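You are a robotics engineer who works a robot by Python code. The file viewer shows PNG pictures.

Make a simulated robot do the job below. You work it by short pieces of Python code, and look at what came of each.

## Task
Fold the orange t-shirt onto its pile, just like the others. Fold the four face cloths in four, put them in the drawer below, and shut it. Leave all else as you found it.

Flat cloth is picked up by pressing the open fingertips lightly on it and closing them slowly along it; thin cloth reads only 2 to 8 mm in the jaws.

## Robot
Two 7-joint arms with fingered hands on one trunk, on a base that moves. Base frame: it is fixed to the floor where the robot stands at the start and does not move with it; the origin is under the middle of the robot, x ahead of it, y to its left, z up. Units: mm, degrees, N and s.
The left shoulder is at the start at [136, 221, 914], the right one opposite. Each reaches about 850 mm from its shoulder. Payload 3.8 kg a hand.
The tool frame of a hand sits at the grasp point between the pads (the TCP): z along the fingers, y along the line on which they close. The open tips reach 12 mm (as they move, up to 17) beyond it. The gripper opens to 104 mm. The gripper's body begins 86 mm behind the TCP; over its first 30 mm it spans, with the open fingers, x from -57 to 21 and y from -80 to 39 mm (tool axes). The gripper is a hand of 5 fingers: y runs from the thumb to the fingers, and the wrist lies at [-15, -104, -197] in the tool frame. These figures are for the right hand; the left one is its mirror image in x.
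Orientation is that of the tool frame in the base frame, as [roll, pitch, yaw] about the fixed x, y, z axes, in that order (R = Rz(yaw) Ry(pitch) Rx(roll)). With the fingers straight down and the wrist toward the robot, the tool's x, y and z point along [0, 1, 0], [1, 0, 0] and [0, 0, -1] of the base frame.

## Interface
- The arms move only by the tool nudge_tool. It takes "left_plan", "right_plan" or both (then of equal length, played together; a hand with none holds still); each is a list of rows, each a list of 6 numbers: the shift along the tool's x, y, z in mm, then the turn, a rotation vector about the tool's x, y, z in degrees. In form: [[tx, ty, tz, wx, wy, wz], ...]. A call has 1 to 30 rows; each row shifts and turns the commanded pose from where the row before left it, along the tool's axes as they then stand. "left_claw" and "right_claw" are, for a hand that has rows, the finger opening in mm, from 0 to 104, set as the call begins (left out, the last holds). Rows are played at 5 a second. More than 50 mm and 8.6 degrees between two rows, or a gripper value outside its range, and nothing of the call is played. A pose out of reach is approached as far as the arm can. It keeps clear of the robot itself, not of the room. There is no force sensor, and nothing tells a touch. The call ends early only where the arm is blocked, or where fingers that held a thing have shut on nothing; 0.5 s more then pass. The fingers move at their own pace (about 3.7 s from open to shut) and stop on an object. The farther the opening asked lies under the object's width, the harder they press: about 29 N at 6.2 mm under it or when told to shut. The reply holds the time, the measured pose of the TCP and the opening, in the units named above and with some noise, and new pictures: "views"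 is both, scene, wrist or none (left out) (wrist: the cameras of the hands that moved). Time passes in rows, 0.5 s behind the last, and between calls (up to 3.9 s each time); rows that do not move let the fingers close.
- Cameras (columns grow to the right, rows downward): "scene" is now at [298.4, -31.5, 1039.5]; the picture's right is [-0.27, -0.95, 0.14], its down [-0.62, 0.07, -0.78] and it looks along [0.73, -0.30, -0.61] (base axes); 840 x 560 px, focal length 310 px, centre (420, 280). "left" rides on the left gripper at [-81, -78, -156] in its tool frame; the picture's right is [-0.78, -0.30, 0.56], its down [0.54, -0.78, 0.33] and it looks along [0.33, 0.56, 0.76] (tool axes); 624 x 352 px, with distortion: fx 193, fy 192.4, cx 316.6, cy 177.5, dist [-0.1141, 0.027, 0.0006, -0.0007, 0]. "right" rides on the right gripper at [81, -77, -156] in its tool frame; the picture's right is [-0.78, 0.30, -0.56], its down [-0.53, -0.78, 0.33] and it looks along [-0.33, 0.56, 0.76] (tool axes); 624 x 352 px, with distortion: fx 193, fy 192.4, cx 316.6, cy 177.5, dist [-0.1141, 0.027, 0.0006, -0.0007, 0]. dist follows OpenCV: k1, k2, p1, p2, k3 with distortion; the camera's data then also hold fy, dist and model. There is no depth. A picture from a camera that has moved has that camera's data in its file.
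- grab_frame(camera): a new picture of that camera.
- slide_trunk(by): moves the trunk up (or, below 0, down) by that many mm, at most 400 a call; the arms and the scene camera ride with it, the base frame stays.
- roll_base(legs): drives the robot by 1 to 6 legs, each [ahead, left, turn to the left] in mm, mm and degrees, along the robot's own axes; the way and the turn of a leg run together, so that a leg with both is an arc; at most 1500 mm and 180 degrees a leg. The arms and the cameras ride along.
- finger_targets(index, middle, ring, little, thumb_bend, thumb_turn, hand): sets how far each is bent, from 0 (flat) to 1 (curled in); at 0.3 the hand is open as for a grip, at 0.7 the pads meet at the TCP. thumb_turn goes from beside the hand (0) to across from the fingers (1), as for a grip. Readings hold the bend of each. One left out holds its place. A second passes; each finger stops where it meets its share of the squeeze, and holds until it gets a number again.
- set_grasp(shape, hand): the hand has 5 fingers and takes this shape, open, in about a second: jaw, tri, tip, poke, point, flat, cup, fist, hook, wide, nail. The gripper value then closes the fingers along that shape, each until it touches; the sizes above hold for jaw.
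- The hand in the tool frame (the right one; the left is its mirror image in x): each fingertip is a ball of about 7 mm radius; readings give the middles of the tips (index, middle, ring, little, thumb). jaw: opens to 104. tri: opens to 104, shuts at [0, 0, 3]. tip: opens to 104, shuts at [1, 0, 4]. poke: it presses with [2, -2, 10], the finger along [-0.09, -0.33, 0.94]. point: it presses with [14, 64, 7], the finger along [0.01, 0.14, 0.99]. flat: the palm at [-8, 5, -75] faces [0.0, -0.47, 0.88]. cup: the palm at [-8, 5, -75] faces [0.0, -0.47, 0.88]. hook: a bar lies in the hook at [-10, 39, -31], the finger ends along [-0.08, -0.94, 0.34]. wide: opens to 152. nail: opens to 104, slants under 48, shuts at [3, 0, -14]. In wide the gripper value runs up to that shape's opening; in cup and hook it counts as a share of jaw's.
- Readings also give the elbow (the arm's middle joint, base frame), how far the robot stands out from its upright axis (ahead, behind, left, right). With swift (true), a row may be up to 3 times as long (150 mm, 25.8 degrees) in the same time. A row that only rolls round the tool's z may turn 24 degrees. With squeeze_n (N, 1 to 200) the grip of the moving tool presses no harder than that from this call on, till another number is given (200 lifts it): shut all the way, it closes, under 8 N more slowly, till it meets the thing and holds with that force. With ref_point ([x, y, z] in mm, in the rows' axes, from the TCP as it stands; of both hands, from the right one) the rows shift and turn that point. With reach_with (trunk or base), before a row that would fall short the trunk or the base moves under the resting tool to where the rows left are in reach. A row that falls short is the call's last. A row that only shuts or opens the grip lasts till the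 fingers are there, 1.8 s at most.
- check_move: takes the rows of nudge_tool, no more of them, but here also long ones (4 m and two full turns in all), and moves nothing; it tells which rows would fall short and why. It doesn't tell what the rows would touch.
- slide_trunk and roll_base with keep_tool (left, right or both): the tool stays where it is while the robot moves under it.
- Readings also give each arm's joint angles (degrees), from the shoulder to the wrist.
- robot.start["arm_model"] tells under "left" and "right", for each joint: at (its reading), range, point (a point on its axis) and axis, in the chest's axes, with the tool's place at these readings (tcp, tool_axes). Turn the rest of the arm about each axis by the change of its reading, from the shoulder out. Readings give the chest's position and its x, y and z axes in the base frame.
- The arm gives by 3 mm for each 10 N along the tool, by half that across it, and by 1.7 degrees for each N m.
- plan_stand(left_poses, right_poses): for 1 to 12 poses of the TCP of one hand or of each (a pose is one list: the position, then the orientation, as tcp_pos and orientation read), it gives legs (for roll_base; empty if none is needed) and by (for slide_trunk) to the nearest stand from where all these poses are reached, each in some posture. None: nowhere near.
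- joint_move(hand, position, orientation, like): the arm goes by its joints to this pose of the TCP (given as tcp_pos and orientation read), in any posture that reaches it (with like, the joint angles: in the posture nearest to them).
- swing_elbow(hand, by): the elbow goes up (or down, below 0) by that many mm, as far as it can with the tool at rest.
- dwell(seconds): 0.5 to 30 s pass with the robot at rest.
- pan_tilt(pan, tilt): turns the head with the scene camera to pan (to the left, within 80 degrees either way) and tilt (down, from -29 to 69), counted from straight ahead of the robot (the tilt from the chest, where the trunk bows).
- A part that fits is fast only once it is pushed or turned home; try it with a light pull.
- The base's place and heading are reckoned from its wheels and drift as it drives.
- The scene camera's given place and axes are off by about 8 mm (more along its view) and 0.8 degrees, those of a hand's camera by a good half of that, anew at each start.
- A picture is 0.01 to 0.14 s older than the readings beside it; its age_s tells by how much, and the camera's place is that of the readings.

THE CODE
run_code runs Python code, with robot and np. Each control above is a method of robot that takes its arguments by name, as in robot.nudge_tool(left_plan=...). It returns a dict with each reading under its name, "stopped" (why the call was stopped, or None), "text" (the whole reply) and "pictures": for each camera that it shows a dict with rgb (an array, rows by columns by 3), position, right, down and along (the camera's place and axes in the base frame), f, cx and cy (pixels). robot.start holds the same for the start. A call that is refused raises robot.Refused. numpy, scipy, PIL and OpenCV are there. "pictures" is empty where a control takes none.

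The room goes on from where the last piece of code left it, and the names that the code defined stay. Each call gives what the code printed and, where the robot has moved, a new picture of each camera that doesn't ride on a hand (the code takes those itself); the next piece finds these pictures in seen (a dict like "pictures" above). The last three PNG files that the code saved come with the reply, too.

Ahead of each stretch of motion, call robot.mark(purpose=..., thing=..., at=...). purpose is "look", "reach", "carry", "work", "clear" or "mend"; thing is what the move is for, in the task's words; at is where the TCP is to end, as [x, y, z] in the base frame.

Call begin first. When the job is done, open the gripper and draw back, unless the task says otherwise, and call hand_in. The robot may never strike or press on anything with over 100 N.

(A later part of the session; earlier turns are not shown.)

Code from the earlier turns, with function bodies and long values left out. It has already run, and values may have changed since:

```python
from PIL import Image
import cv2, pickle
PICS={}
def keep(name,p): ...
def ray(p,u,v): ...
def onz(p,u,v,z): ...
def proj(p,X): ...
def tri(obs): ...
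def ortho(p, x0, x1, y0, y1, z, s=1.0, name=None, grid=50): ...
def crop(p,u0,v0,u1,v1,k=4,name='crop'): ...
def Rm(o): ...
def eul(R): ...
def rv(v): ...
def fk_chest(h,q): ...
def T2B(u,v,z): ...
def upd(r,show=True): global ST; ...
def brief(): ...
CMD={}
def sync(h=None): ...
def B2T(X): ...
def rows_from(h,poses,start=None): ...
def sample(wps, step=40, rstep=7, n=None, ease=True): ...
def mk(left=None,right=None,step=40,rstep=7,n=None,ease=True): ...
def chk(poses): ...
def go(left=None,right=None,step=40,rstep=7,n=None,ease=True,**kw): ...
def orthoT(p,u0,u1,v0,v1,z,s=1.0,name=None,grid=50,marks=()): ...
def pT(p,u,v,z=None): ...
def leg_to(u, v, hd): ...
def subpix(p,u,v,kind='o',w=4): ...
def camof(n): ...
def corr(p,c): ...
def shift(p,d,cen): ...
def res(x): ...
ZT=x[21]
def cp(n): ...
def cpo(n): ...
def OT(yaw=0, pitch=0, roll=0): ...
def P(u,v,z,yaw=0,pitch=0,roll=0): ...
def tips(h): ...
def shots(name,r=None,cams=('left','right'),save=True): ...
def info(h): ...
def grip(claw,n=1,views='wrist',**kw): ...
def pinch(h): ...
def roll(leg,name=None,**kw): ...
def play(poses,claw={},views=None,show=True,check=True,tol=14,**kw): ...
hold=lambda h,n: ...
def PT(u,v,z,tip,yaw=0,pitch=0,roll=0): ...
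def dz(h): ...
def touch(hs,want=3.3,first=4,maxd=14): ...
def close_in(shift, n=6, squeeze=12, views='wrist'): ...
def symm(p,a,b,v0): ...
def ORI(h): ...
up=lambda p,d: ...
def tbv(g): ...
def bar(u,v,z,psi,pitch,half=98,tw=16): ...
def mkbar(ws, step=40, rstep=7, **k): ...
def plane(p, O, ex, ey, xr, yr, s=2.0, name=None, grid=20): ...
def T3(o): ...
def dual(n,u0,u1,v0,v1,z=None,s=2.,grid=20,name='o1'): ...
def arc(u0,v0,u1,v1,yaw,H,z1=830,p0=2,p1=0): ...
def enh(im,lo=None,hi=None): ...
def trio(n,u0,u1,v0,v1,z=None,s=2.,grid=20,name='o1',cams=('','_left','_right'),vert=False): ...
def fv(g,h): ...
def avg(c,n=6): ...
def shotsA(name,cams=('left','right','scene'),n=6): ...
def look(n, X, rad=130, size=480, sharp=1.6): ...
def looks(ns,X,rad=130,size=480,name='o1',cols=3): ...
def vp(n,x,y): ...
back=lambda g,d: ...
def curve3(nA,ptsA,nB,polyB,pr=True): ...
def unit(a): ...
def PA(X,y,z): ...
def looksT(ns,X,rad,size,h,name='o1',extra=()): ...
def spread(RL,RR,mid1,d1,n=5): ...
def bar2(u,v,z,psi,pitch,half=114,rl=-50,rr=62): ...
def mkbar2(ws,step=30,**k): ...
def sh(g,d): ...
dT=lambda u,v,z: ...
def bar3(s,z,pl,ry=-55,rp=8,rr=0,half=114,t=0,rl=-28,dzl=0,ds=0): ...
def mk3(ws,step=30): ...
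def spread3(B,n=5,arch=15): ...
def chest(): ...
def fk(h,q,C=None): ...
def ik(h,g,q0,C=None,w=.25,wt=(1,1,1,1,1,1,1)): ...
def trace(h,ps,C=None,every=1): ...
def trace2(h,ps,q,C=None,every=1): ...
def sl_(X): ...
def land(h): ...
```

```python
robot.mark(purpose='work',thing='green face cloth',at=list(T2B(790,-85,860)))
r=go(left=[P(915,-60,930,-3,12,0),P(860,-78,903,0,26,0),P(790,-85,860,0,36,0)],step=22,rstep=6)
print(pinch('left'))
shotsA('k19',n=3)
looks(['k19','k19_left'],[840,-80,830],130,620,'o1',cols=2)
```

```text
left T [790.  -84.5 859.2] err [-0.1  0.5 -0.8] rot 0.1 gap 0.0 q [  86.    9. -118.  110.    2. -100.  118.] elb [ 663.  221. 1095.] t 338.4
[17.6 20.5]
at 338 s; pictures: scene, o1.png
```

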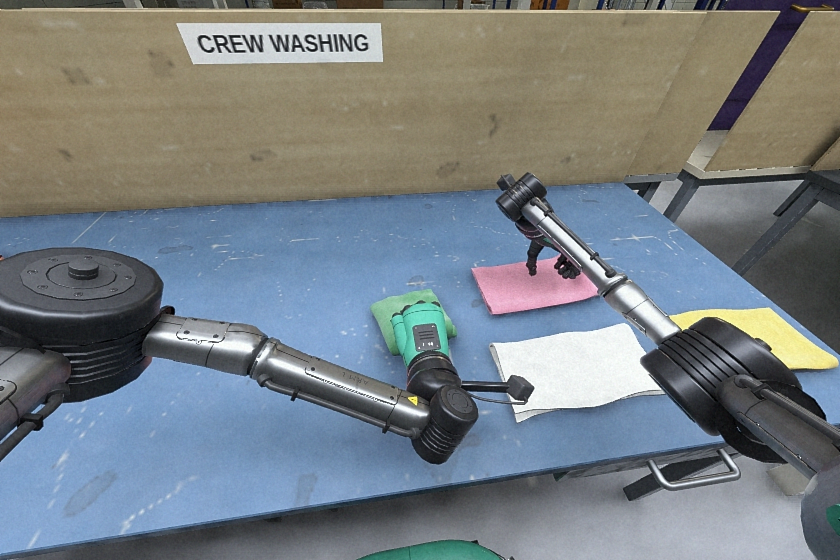

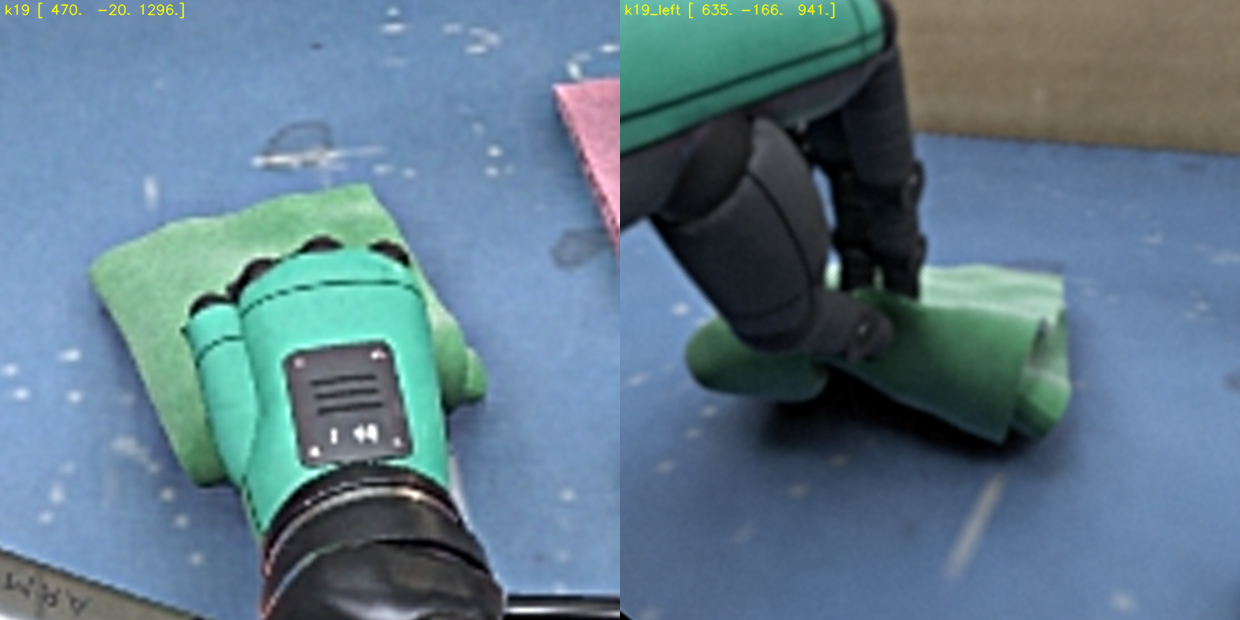

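```python
G=P(757,-88,830,0,34,0)
robot.mark(purpose='work',thing='green face cloth',at=list(G[0]))
r=go(left=[G],step=16,show=False)
robot.mark(purpose='clear',thing='green face cloth',at=list(T2B(715,-40,925)))
ps=[(G[0]+dT(-7,0,6)*min(1,(i+1)/4),G[1]) for i in range(5)]
CM=CMD['left'];CMD['left']=ps[-1]
ps+=mk(left=[P(735,-88,865,0,32,0),P(725,20,935,-12,22,-8)],step=32)['left'];CMD['left']=CM
r=play({'left':ps},claw={'left':34})
shotsA('k20',n=3)
looks(['k20','k20_left'],[820,-85,815],130,620,'o1',cols=2)
orthoT(cp('k20'),680,960,-230,60,ZT+8,2.5,'o2')
```

```text
Traceback (most recent call last):
  File "code141", line 8, in <module>
    r=play({'left':ps},claw={'left':34})
  File "code22", line 7, in play
    if not t.startswith('every row is in reach'): raise RuntimeError(t[:700])
                                                  ^^^^^^^^^^^^^^^^^^^^^^^^^^^
RuntimeError: left hand would fall short: row 11, 12 (row 11: joint 4 at its end (1 is at the shoulder); short by 3.0 mm and 0.0 degrees; the last pose is in reach with the trunk moved by 50.0 mm; with reach_with the robot looks for a place from which the rows are in reach)
left fingertips at the last pose, as now bent (base frame): [[724.0, 93.0, 931.0], [726.0, 110.0, 929.0], [724.0, 126.0, 929.0], [723.0, 142.0, 940.0], [708.0, 100.0, 926.0]]
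at 340 s; pictures: scene
```

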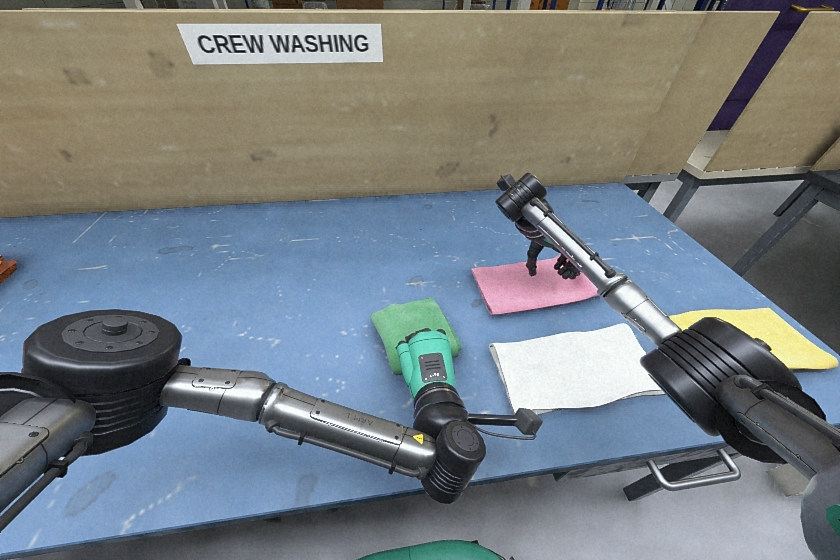

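```python
robot.mark(purpose='clear',thing='green face cloth',at=list(T2B(800,110,920)))
ps=[(G[0]+dT(-7,0,6)*min(1,(i+1)/4),G[1]) for i in range(5)]
CM=CMD['left'];CMD['left']=ps[-1]
ps+=mk(left=[P(738,-86,868,0,32,0),P(765,0,915,-10,22,-10),P(800,110,920,-22,14,-22)],step=34)['left'];CMD['left']=CM
r=play({'left':ps},claw={'left':34})
shotsA('k20',n=3)
looks(['k20','k20_left'],[820,-85,815],130,620,'o1',cols=2)
orthoT(cp('k20'),680,960,-230,60,ZT+8,2.5,'o2')
```

```text
left T [800.3 111.4 918.4] err [ 0.2  1.4 -1.6] rot 0.2 gap 33.9 q [ 102.   74. -113.  125.   57.  -21.   54.] elb [ 487.  480. 1161.] t 343.1
at 343 s; pictures: scene, o1.png, o2.png
```

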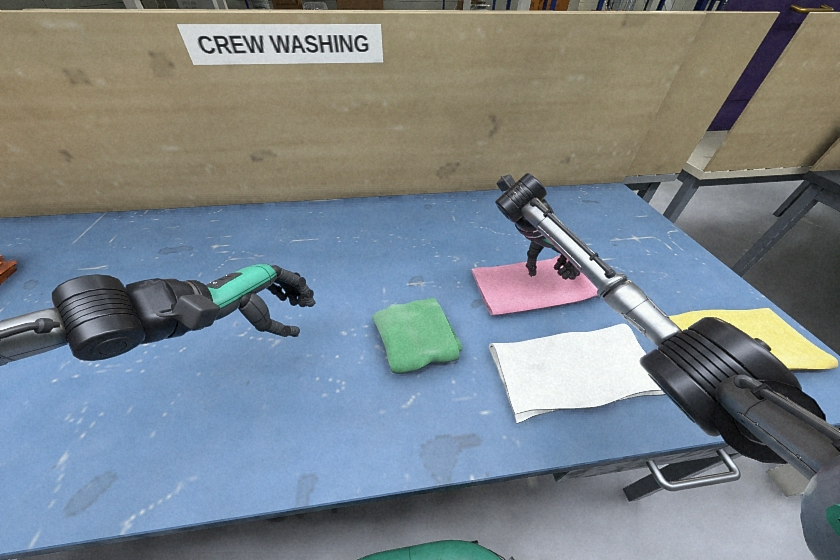

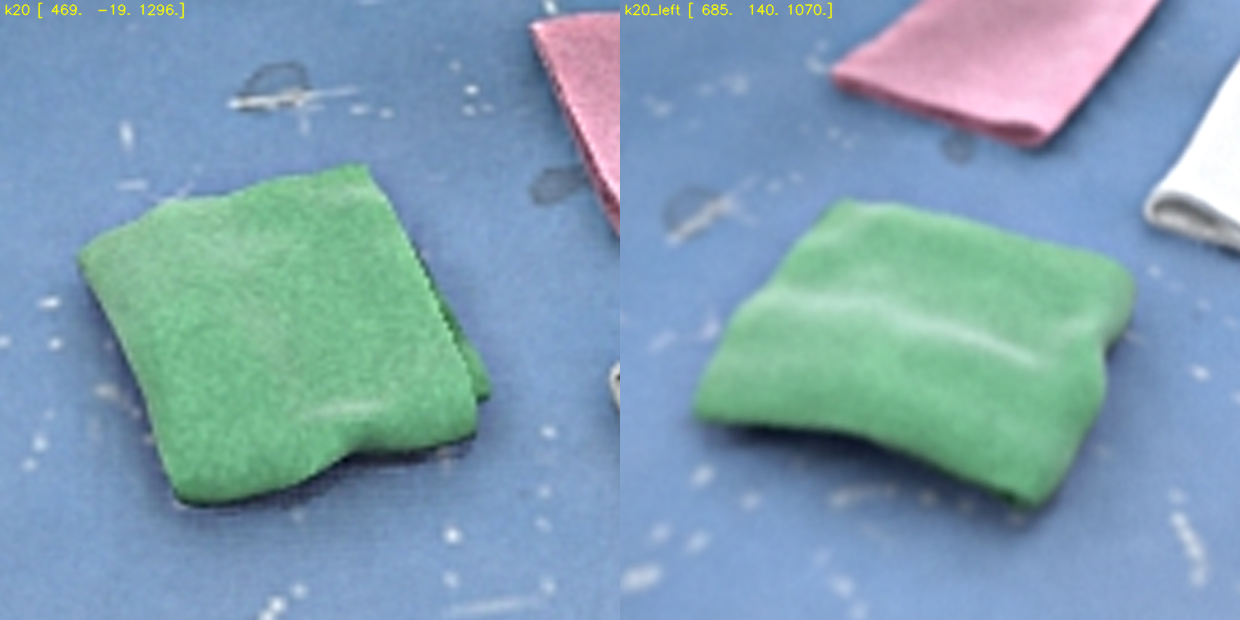

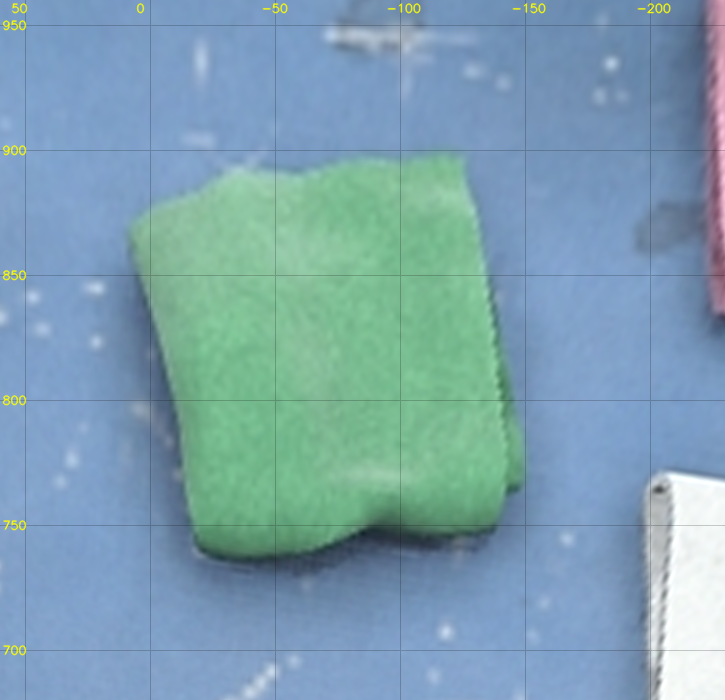

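```python
shotsA('k20',n=8)
ims=[look(n,[815,-70,815],95,760,sharp=2.2) for n in('k20','k20_left')]
ims+=[look(n,[800,-65,835],95,760,sharp=2.2) for n in('k19_left',)]
im=np.hstack(ims).astype(float)/255
Image.fromarray((im**.7*255).astype(np.uint8)).save('o1.png')
```

```text
at 343 s; pictures: none, as the robot has not moved
```

View /tmp/o1.png

```text
The path /tmp/o1.png does not exist. Please provide a valid path.
```

```python
import os
print(os.getcwd())
Image.fromarray((im[:, :1520]**.7*255).astype(np.uint8)).save('o4.png')
Image.fromarray((im[:, 1520:]**.7*255).astype(np.uint8)).save('o5.png')
```

```text
/workdir/runs/start0
at 343 s; pictures: o4.png, o5.png
```

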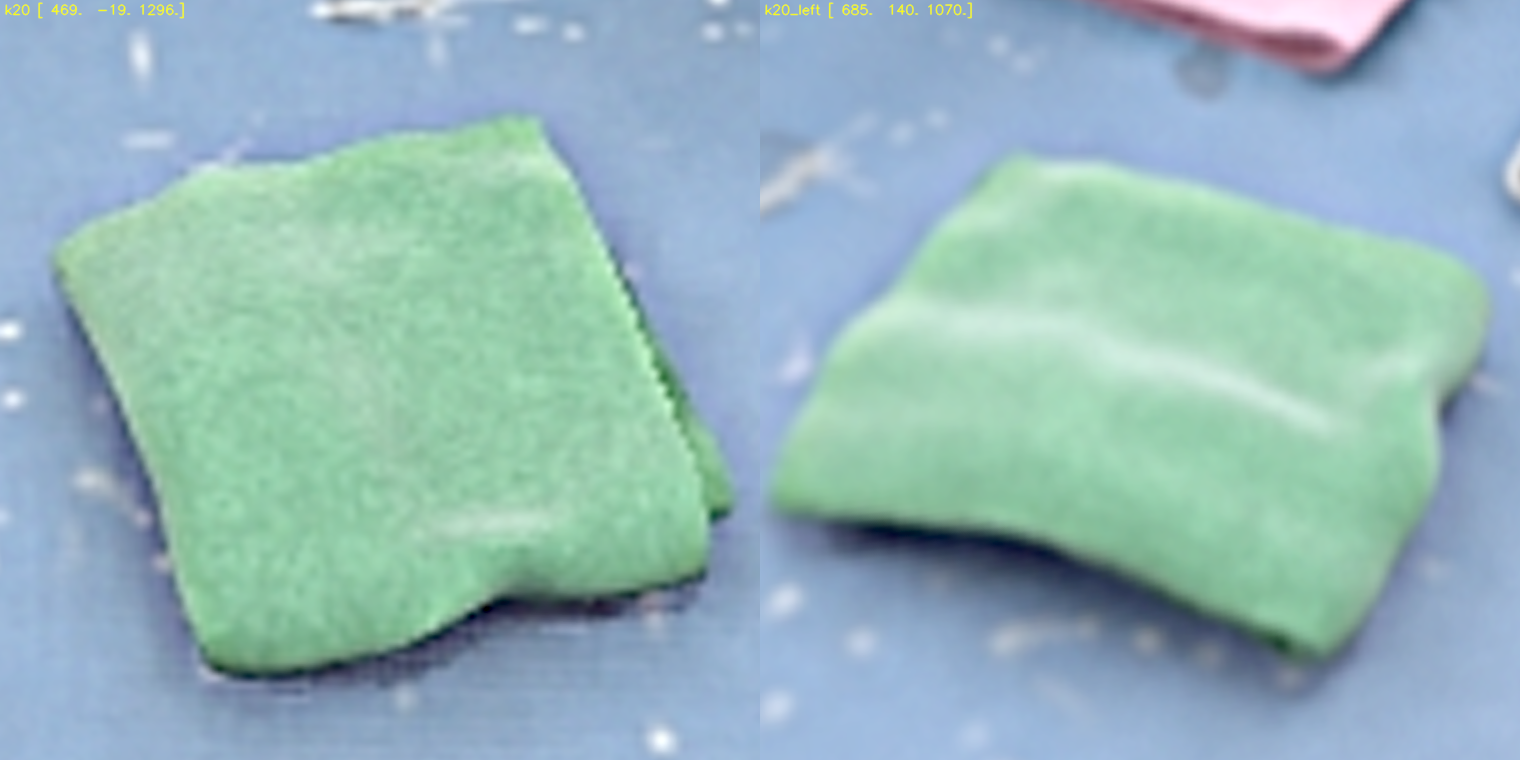

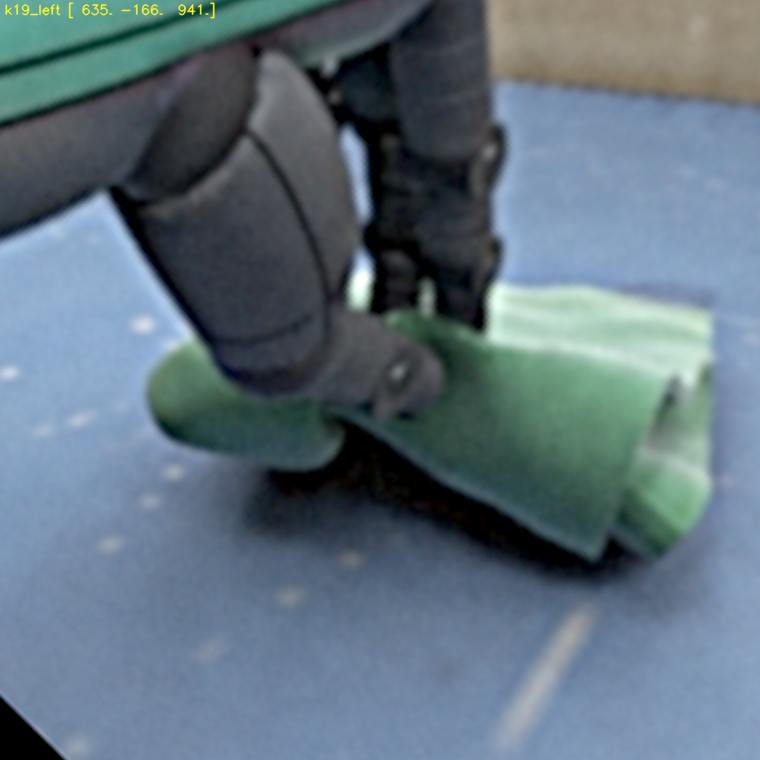

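```python
def pair(u,v,z,psi=0,tilt=0,half=47,near='left',lean=2,ro=0):
    # ridge along heading psi; left hand's wrist on the left, right hand's on the right; tilt>0: both lean to the left
    a=np.array([np.cos(np.radians(psi)),np.sin(np.radians(psi))]);s={'left':-1,'right':1} if near=='left' else {'left':1,'right':-1}
    return {'left':(T2B(*(np.array([u,v])+a*half*s['left']),z),OT(psi-90,lean+tilt,ro)),
            'right':(T2B(*(np.array([u,v])+a*half*s['right']),z),OT(psi+90,lean-tilt,-ro))}
def ck2(ws):
    ps=mk3(ws,120) if False else mk(left=[w['left'] for w in ws],right=[w['right'] for w in ws],step=48,rstep=8.3,ease=False)
    k=int(np.ceil(len(ps['left'])/29));idx=list(range(len(ps['left'])))[::-1][::k][::-1]
    a={h+'_plan':rows_from(h,[ps[h][i] for i in idx]) for h in ps}
    t=robot.check_move(**a)['text'];return len(idx),[x[:260] for x in t.split('\n') if 'fingertips' not in x]
for near in('left','right'):
  for half,lean in((47,2),(50,2),(47,10),(55,10)):
    B=pair(830,-14,880,half=half,near=near,lean=lean)
    pre={'left':(B['left'][0]+dT(0,130,30),B['left'][1]),'right':(B['right'][0]+dT(0,-130,30),B['right'][1])}
    mid={'left':P(820,140,920,-50,8,-10),'right':P(870,-260,915,0,3,0)}
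    print(near,half,lean,ck2([mid,pre,B]))
```

```text
left 47 2 (16, ['every row is in reach'])
left 50 2 (16, ['every row is in reach'])
left 47 10 (16, ['every row is in reach'])
left 55 10 (16, ['every row is in reach'])
right 47 2 (16, ['every row is in reach'])
right 50 2 (16, ['every row is in reach'])
right 47 10 (16, ['every row is in reach'])
right 55 10 (16, ['every row is in reach'])
at 343 s; pictures: scene
```

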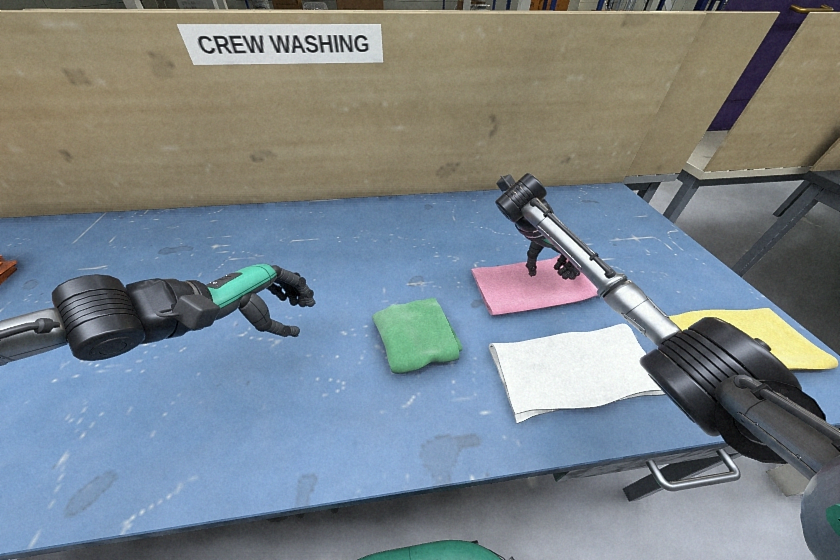

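```python
for half,lean in((43,2),(39,2),(35,2),(30,2),(20,2),(47,-8),(47,-16)):
    B=pair(830,-14,880,half=half,near='left',lean=lean)
    pre={'left':(B['left'][0]+dT(0,130,30),B['left'][1]),'right':(B['right'][0]+dT(0,-130,30),B['right'][1])}
    mid={'left':P(820,140,920,-50,8,-10),'right':P(870,-260,915,0,3,0)}
    print(half,lean,ck2([mid,pre,B]))
```

```text
43 2 (16, ['every row is in reach'])
39 2 (16, ['every row is in reach'])
35 2 (16, ['every row is in reach'])
30 2 (16, ['every row is in reach'])
20 2 (16, ['every row is in reach'])
47 -8 (16, ['every row is in reach'])
47 -16 (16, ['every row is in reach'])
at 343 s; pictures: scene
```

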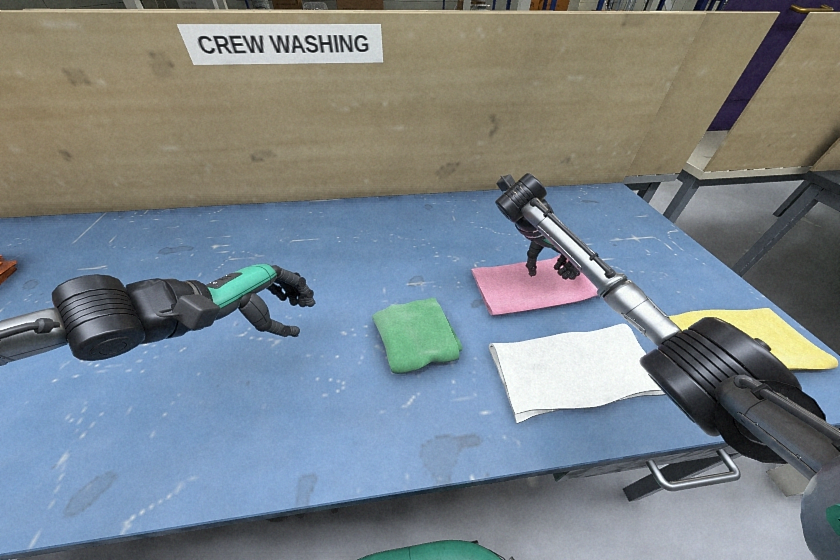

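```python
def pr(*a,out=0,**k):
    B=pair(*a,**k)
    return {h:(B[h][0]+dT(0,s*out,0),B[h][1]) for h,s in(('left',1),('right',-1))}
def mkp(ws,step=36,rstep=7.5): return mk(left=[w['left'] for w in ws],right=[w['right'] for w in ws],step=step,rstep=rstep)
du,dv=-8,386
K=dict(half=48,near='right')
mid={'left':P(880,120,915,-55,8,-10),'right':P(880,-220,925,0,3,0)}
ws=[mid,pr(910+du,-360+dv,900,psi=2,out=30,**K)]
ps=mkp(ws+[pr(910+du,-360+dv,815,psi=2,**K),pr(880+du,-345+dv,950,psi=0,**K),pr(875+du,-410+dv,895,tilt=-12,**K),pr(875+du,-495+dv,828,tilt=-25,**K)],48,8.3)
trace('left',ps['left'],every=4);trace('right',ps['right'],every=4)
```

```text
1 [803. 111. 920.] [ 103.   74. -114.  124.   60.  -21.   50.] 0.1 elb [ 490.  479. 1163.]
5 [823. 119. 919.] [ 106.   70. -116.  117.   89.  -20.   18.] 0.3 elb [ 508.  470. 1171.]
9 [844. 122. 918.] [ 102.   65. -110.  108.  108.  -26.   -7.] 0.1 elb [ 530.  459. 1167.]
13 [864. 121. 917.] [  99.   60. -105.   99.  117.  -34.  -23.] 0.0 elb [ 553.  443. 1161.]
17 [884. 119. 915.] [  96.   54. -101.   90.  123.  -42.  -35.] 0.0 elb [ 577.  423. 1156.]
21 [905. 112. 913.] [ 95.  47. -98.  80. 126. -49. -46.] 0.0 elb [ 601.  397. 1151.]
25 [926.  97. 911.] [ 93.  39. -96.  69. 127. -55. -55.] 0.0 elb [ 625.  364. 1146.]
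29 [943.  77. 906.] [ 93.  30. -95.  57. 128. -62. -65.] 0.0 elb [ 646.  324. 1141.]
33 [950.  52. 888.] [ 91.  22. -95.  47. 128. -65. -72.] 0.0 elb [ 659.  284. 1132.]
37 [938.  33. 871.] [ 90.  22. -95.  51. 127. -62. -71.] 0.1 elb [ 658.  283. 1125.]
41 [917.   6. 920.] [  98.   20. -100.   59.  122.  -64.  -58.] 0.0 elb [ 663.  276. 1165.]
45 [915. -97. 837.] [  89.  -18. -107.   16.  116.  -69.  -60.] 3.4 elb [ 641.   88. 1118.]
46 [ 915. -109.  828.] [  87.  -21. -108.   11.  115.  -68.  -60.] 9.5 elb [ 632.   72. 1111.]
1 [ 912. -363.  849.] [  53.   27.  -36.   74.    4. -110.   96.] 0.0 elb [ 578. -354.  996.]
5 [ 903. -331.  879.] [  49.   34.  -37.   91.    9. -106.   83.] 0.0 elb [ 556. -385.  994.]
9 [ 894. -295.  904.] [ 47.  40. -37. 103.  17. -99.  69.] 0.0 elb [ 539. -409.  999.]
13 [ 886. -255.  921.] [ 46.  44. -37. 110.  26. -89.  55.] 0.0 elb [ 527. -425. 1006.]
17 [ 878. -211.  925.] [ 46.  45. -37. 112.  37. -79.  37.] 0.0 elb [ 524. -432. 1010.]
21 [ 870. -160.  923.] [ 49.  43. -39. 109.  50. -73.  16.] 0.0 elb [ 534. -423. 1010.]
25 [ 862. -104.  919.] [ 53.  37. -42. 102.  62. -72.  -6.] 0.0 elb [ 558. -397. 1008.]
29 [856. -49. 911.] [ 58.  28. -46.  91.  73. -75. -29.] 0.0 elb [ 589. -354. 1010.]
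33 [854.   2. 888.] [ 62.  17. -50.  76.  79. -80. -50.] 0.0 elb [ 614. -301. 1015.]
37 [841.  34. 871.] [ 60.  14. -52.  77.  76. -76. -47.] 0.0 elb [ 611. -287. 1006.]
41 [821.   6. 920.] [ 56.  22. -45.  90.  82. -77. -44.] 0.0 elb [ 593. -328.  997.]
45 [819. -97. 837.] [ 38.  32. -31.  83. 100. -75. -74.] 0.0 elb [ 520. -377.  956.]
46 [ 819. -109.  828.] [ 36.  32. -30.  81. 102. -76. -78.] 0.0 elb [ 516. -378.  954.]
at 343 s; pictures: none, as the robot has not moved
```

```python
robot.mark(purpose='reach',thing='pink face cloth',at=list(T2B(862,-360,815)))
mid={'left':P(880,120,915,-55,8,-10),'right':P(880,-220,925,0,3,0)}
ps=mkp([mid,pr(910-8,-360+386,895,psi=2,out=25,**K)],step=45,rstep=8.3)
print(len(ps['left']))
r=play(ps,claw={'left':44,'right':44},show=False)
roll(leg_to(337,-400,4.9))
shotsA('m0',n=3)
Image.fromarray(np.hstack([cv2.resize(PICS['m0_'+c]['rgb'],None,fx=1.5,fy=1.5,interpolation=cv2.INTER_CUBIC) for c in('left','right')])).save('o3.png')
ims=[orthoT(cp(n),800,1020,-540,-180,ZT+2,1.75,None) for n in('m0','m0_left','m0_right')]
Image.fromarray(np.hstack(ims)).save('o1.png')
```

```text
24
base T [ 337.3 -399.5] hd 4.9 t 351.5 L [ 959.2 -339.1  893.4] R [ 863.2 -393.3  893.9]
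at 352 s; pictures: scene, o3.png, o1.png
```

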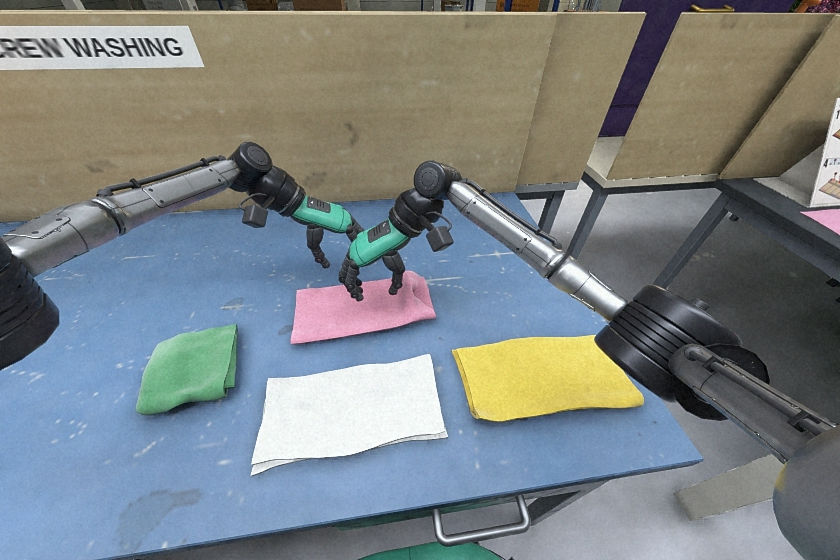

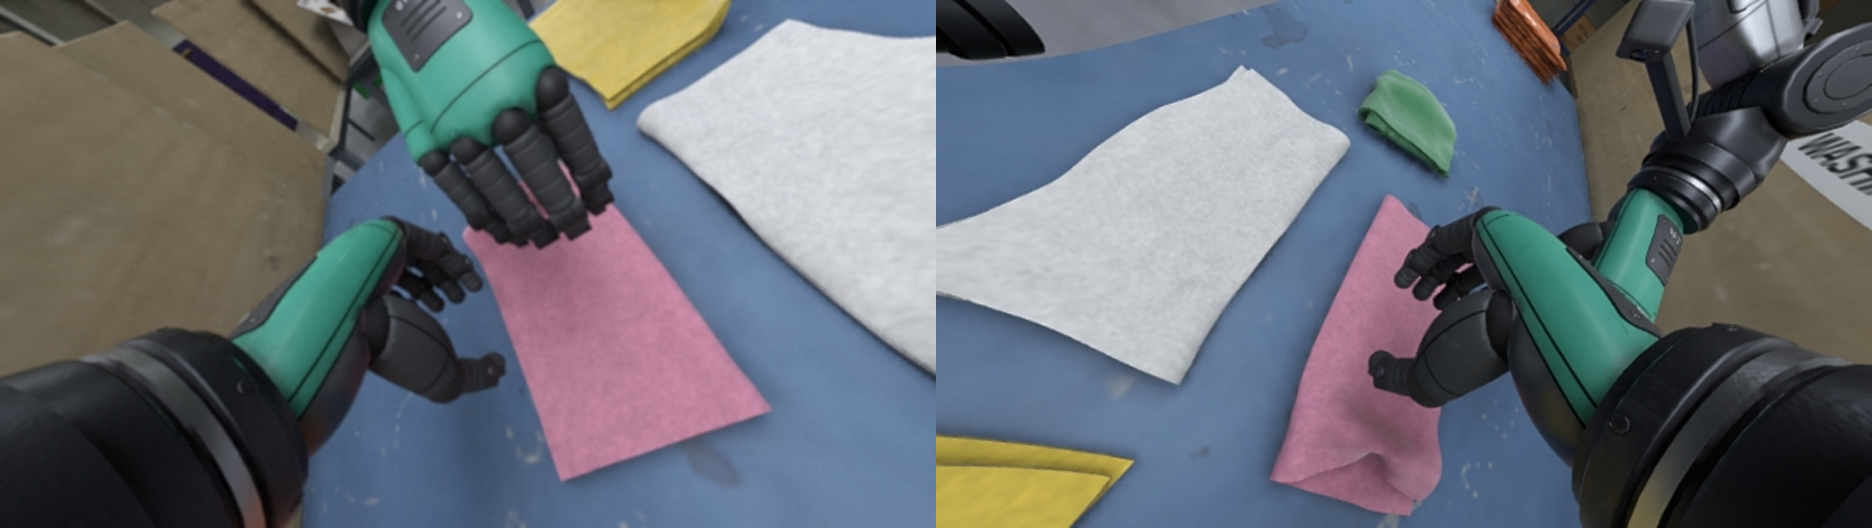

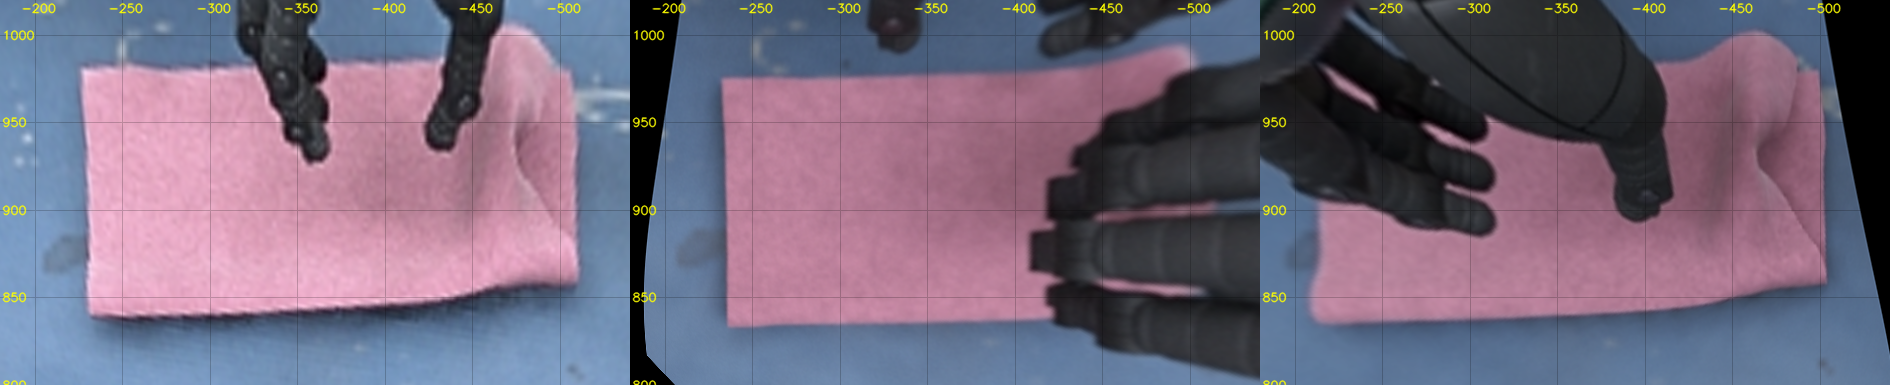

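```python
def two(L,R,z,psi=0,tilt=0,d=(0,0),lean=2,zr=None,out=0):
    return {'left':P(L[0]+d[0],L[1]+d[1]+out,z,psi-90,lean+tilt,0),'right':P(R[0]+d[0],R[1]+d[1]-out,z-2.5 if zr is None else zr,psi+90,lean-tilt,0)}
Lp,Rp=(955,-373),(862,-363)
robot.mark(purpose='reach',thing='pink face cloth',at=list(T2B(*Rp,813)))
r=play(mkp([two(Lp,Rp,845,1.5,out=3),two(Lp,Rp,817,1.5)],step=22),show=False)
info('left');info('right')
touch(['left','right'],want=3.4)
r=grip({'left':0,'right':0},squeeze_n=14)
for h in('left','right'): info(h);print(pinch(h))
shotsA('m1',n=2)
looks(['m1','m1_left','m1_right'],[910,-368,820],150,620,'o1')
```

```text
left cmd [ 955. -373.  817.] err [-0.2 -0.7  2.5] rot [-0.1 -0.   0. ] gap 43.5 tipz [  3.8   4.4   0.  -12.4   3.5] tipy [ 29.3  29.5  30.2  30.5 -30.3] abs z [816.8 816.2 820.6 833.  814.9]
right cmd [ 862.  -363.   814.5] err [-0.2  0.1  4.1] rot [-0.1 -0.3 -0.1] gap 44.9 tipz [  3.7   3.9  -0.1 -12.6   1.7] tipy [ 28.   28.1  28.3  31.6 -30.9] abs z [815.9 815.8 819.9 832.6 815.8]
left cmd [ 955. -373.  816.] err [-0.1 -1.   3.4] rot [-0.   0.1  0. ] gap 42.8 tipz [  4.4   4.4   0.  -12.4   2.4] tipy [ 28.3  29.5  30.2  30.5 -30.8] abs z [816.  816.1 820.5 832.9 815.9]
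right cmd [ 862.  -363.   814.5] err [-0.2 -0.1  4.6] rot [-0.  -0.3 -0.1] gap 42.1 tipz [  3.7   3.9  -0.1 -12.6   3.4] tipy [ 28.   28.1  28.3  31.6 -30.3] abs z [816.3 816.2 820.3 833.  814.6]
left cmd [ 955. -373.  816.] err [-1.2 -2.6  4.3] rot [-0.2 -0.   0. ] gap 0.0 tipz [  4.7   4.1   0.  -11.6   3.6] tipy [  3.9   4.2  -1.1   0.6 -15.8] abs z [815.8 816.4 820.3 831.9 816.1]
[20.2 22.6]
right cmd [ 862.  -363.   814.5] err [0.  0.5 4.9] rot [-0.1 -0.4 -0.2] gap 0.0 tipz [  3.    4.3   0.7 -11.7   3.8] tipy [  0.3   3.7   1.3   1.  -17.9] abs z [816.4 815.3 818.9 831.4 815. ]
[20.6 23.6]
at 357 s; pictures: scene, o1.png
```

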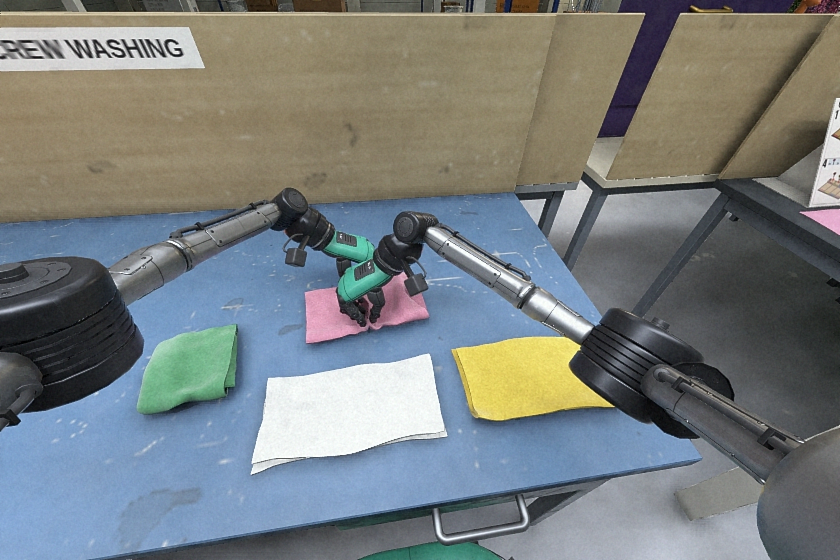

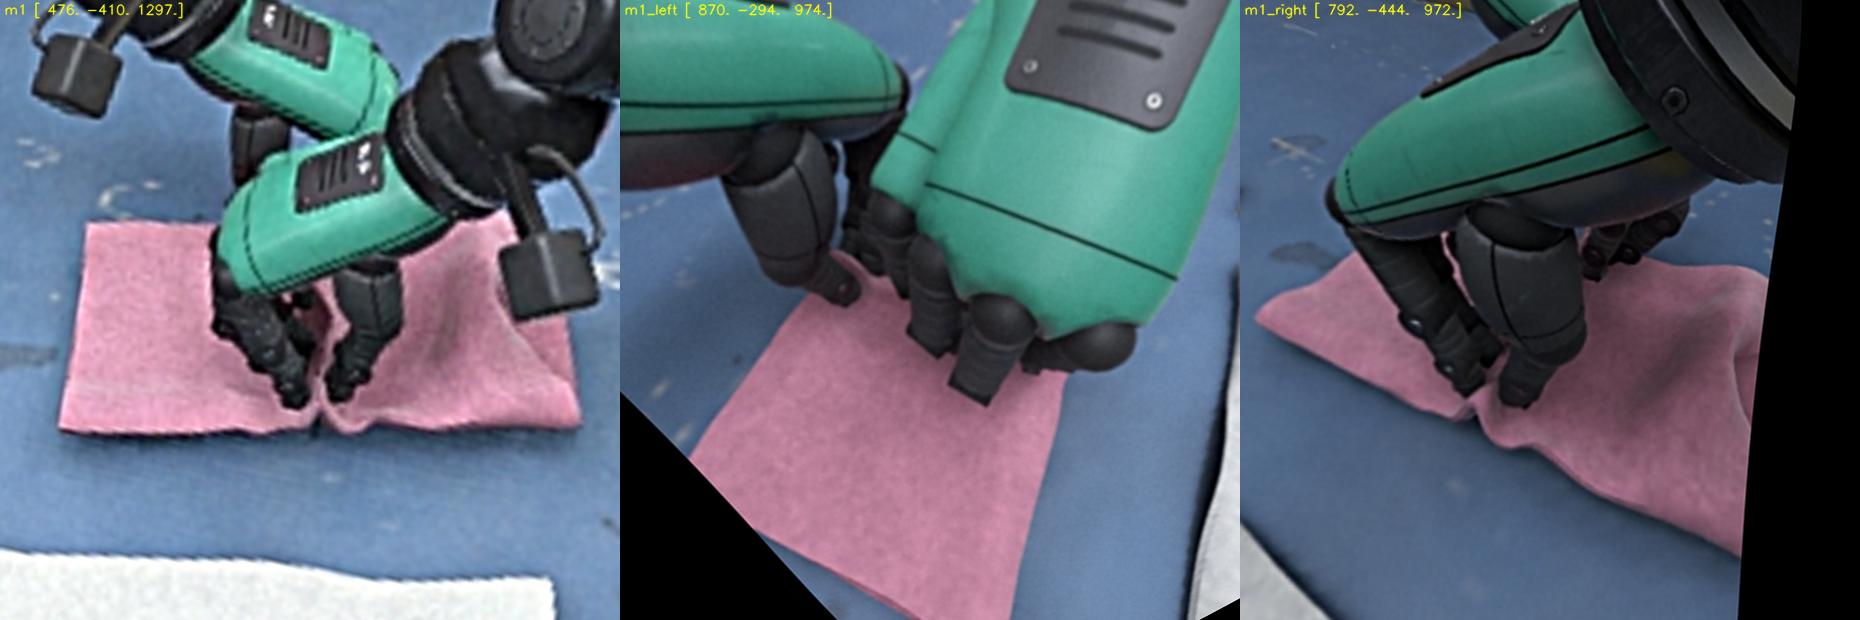

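```python
robot.mark(purpose='work',thing='pink face cloth',at=list(T2B(Rp[0]-25,Rp[1]-25,952)))
r=play(mkp([two(Lp,Rp,850,1.5),two(Lp,Rp,925,1.5,d=(-5,-4)),two(Lp,Rp,955,1.5,d=(-25,-25))],step=28))
print(pinch('left'),pinch('right'))
```

```text
left T [ 930.3 -398.6  955.3] err [ 0.4 -0.6  0.3] rot 0.2 gap 0.0 q [ 99.  22. -96.  61. 127. -62. -59.] elb [ 670. -104. 1171.] t 358.7
right T [ 837.5 -388.6  953.1] err [ 0.6 -0.6  0.6] rot 0.4 gap 0.0 q [ 65.  19. -48.  86.  81. -84. -41.] elb [ 627. -706. 1032.] t 358.7
[20.6 23.3] [20.4 22.4]
at 359 s; pictures: scene
```

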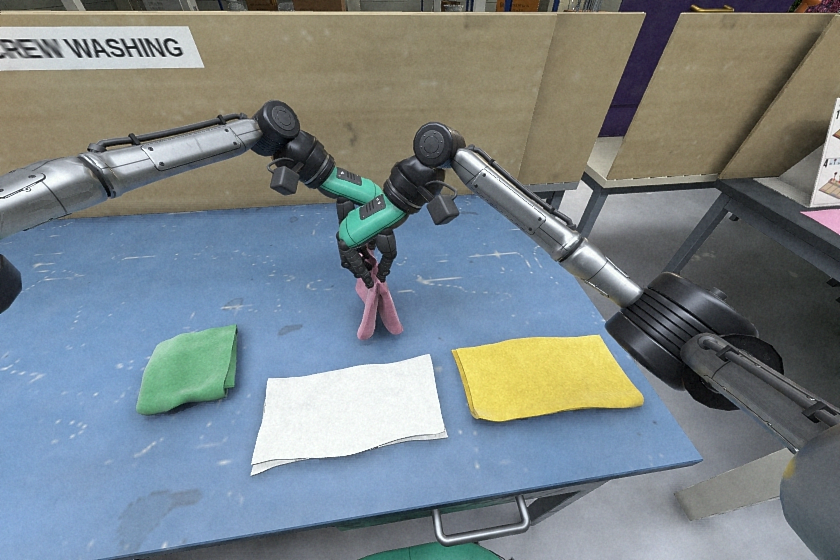

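```python
shotsA('m2',n=3)
looks(['m2','m2_left','m2_right'],[885,-393,885],120,620,'o1')
```

```text
at 360 s; pictures: o1.png
```

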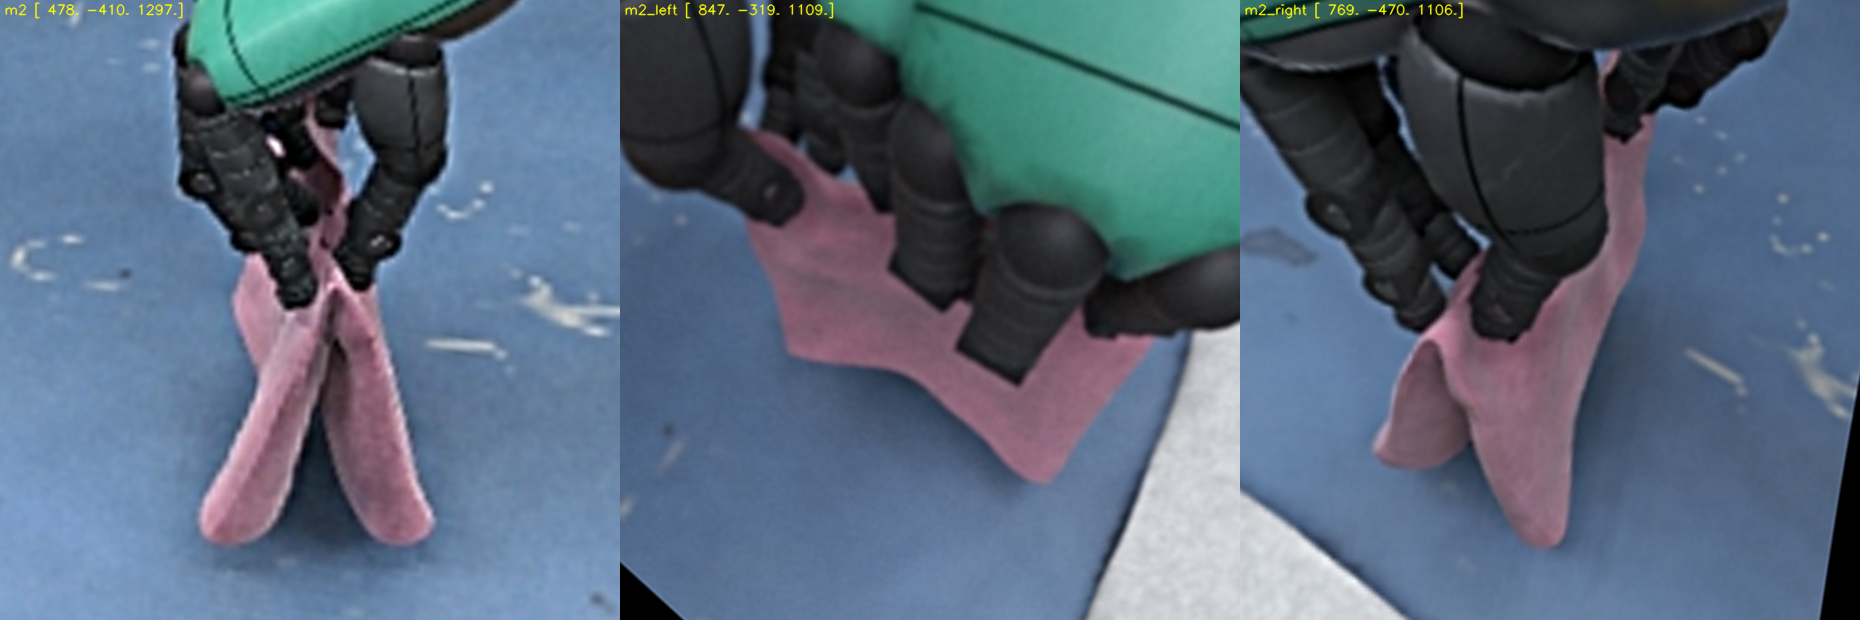

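```python
def lay(Lp,Rp,psi,du,v0,sgn=1,zend=829,run=150):
    W=[(10,941,20),(42,922,28),(95,884,30),(135,845,30),(150,zend,30)]
    return [two(Lp,Rp,z,psi,tilt=sgn*t,d=(du,v0+sgn*s*run/150),lean=2) for s,z,t in W]
ws=lay(Lp,Rp,1.5,-25,-25)
robot.mark(purpose='work',thing='pink face cloth',at=list(ws[-1]['right'][0]))
ps=mkp(ws,step=22,rstep=6);print(len(ps['left']))
r=play(ps)
print(pinch('left'),pinch('right'),tips('left')[:,2],tips('right')[:,2])
shotsA('m3',n=3)
looks(['m3','m3_left','m3_right'],[885,-300,820],120,620,'o1')
```

```text
14
Traceback (most recent call last):
  File "code152", line 7, in <module>
    r=play(ps)
  File "code22", line 7, in play
    if not t.startswith('every row is in reach'): raise RuntimeError(t[:700])
                                                  ^^^^^^^^^^^^^^^^^^^^^^^^^^^
RuntimeError: right hand would fall short: row 14 (row 14: joint 2 at its end (1 is at the shoulder); short by 7.0 mm and 0.0 degrees; the last pose is in reach with the trunk moved by -200.0 mm; with reach_with the robot looks for a place from which the rows are in reach)
left fingertips at the last pose, as now bent (base frame): [[945.0, -152.0, 827.0], [963.0, -151.0, 827.0], [979.0, -142.0, 829.0], [993.0, -135.0, 840.0], [949.0, -135.0, 817.0]]
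right fingertips at the last pose, as now bent (base frame): [[849.0, -149.0, 823.0], [869.0, -145.0, 821.0], [885.0, -142.0, 826.0], [899.0, -134.0, 837.0], [861.0, -163.0, 832.0]]
at 360 s; pictures: scene
```

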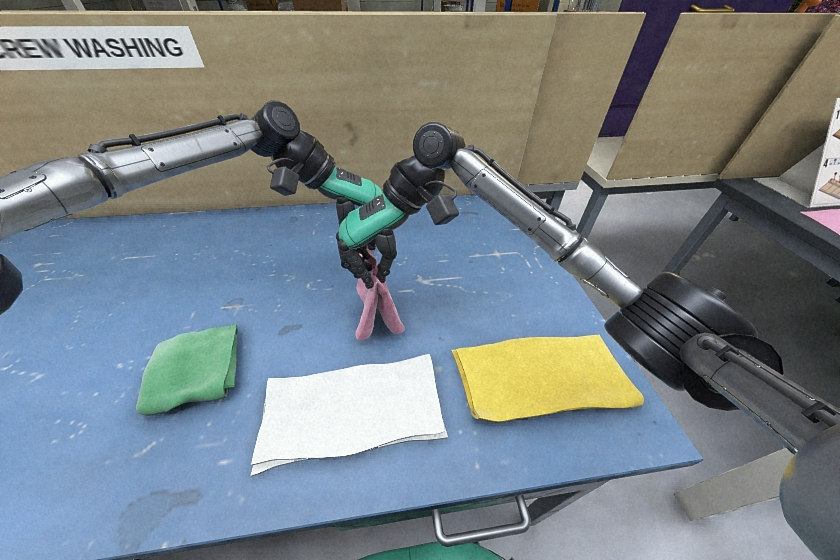

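```python
ws=[two(Lp,Rp,952,1.5,tilt=10,d=(-30,-62))]+lay(Lp,Rp,1.5,-32,-70)
robot.mark(purpose='work',thing='pink face cloth',at=list(ws[-1]['right'][0]))
ps=mkp(ws,step=22,rstep=6);print(len(ps['left']))
r=play(ps)
print(pinch('left'),pinch('right'),tips('left')[:,2],tips('right')[:,2])
shotsA('m3',n=3)
looks(['m3','m3_left','m3_right'],[880,-345,820],120,620,'o1')
```

```text
14
left T [ 922.8 -294.4  829.8] err [-0.  -1.4  0.8] rot 0.3 gap 0.0 q [  66.   32.  -69.   45.  142.  -71. -100.] elb [ 621.  -58. 1039.] t 363.1
right T [ 830.3 -283.   826.8] err [0.3 0.  0.3] rot 0.3 gap 0.0 q [ 79. -12. -83.  48.  75. -79. -35.] elb [ 647. -543. 1083.] t 363.1
[20.  24.5] [19.1 20.2] [828.28918589 827.63627597 829.21221242 839.92564868 817.93634794] [824.20846897 822.07588876 826.46157827 836.43311567 830.84982784]
at 363 s; pictures: scene, o1.png
```

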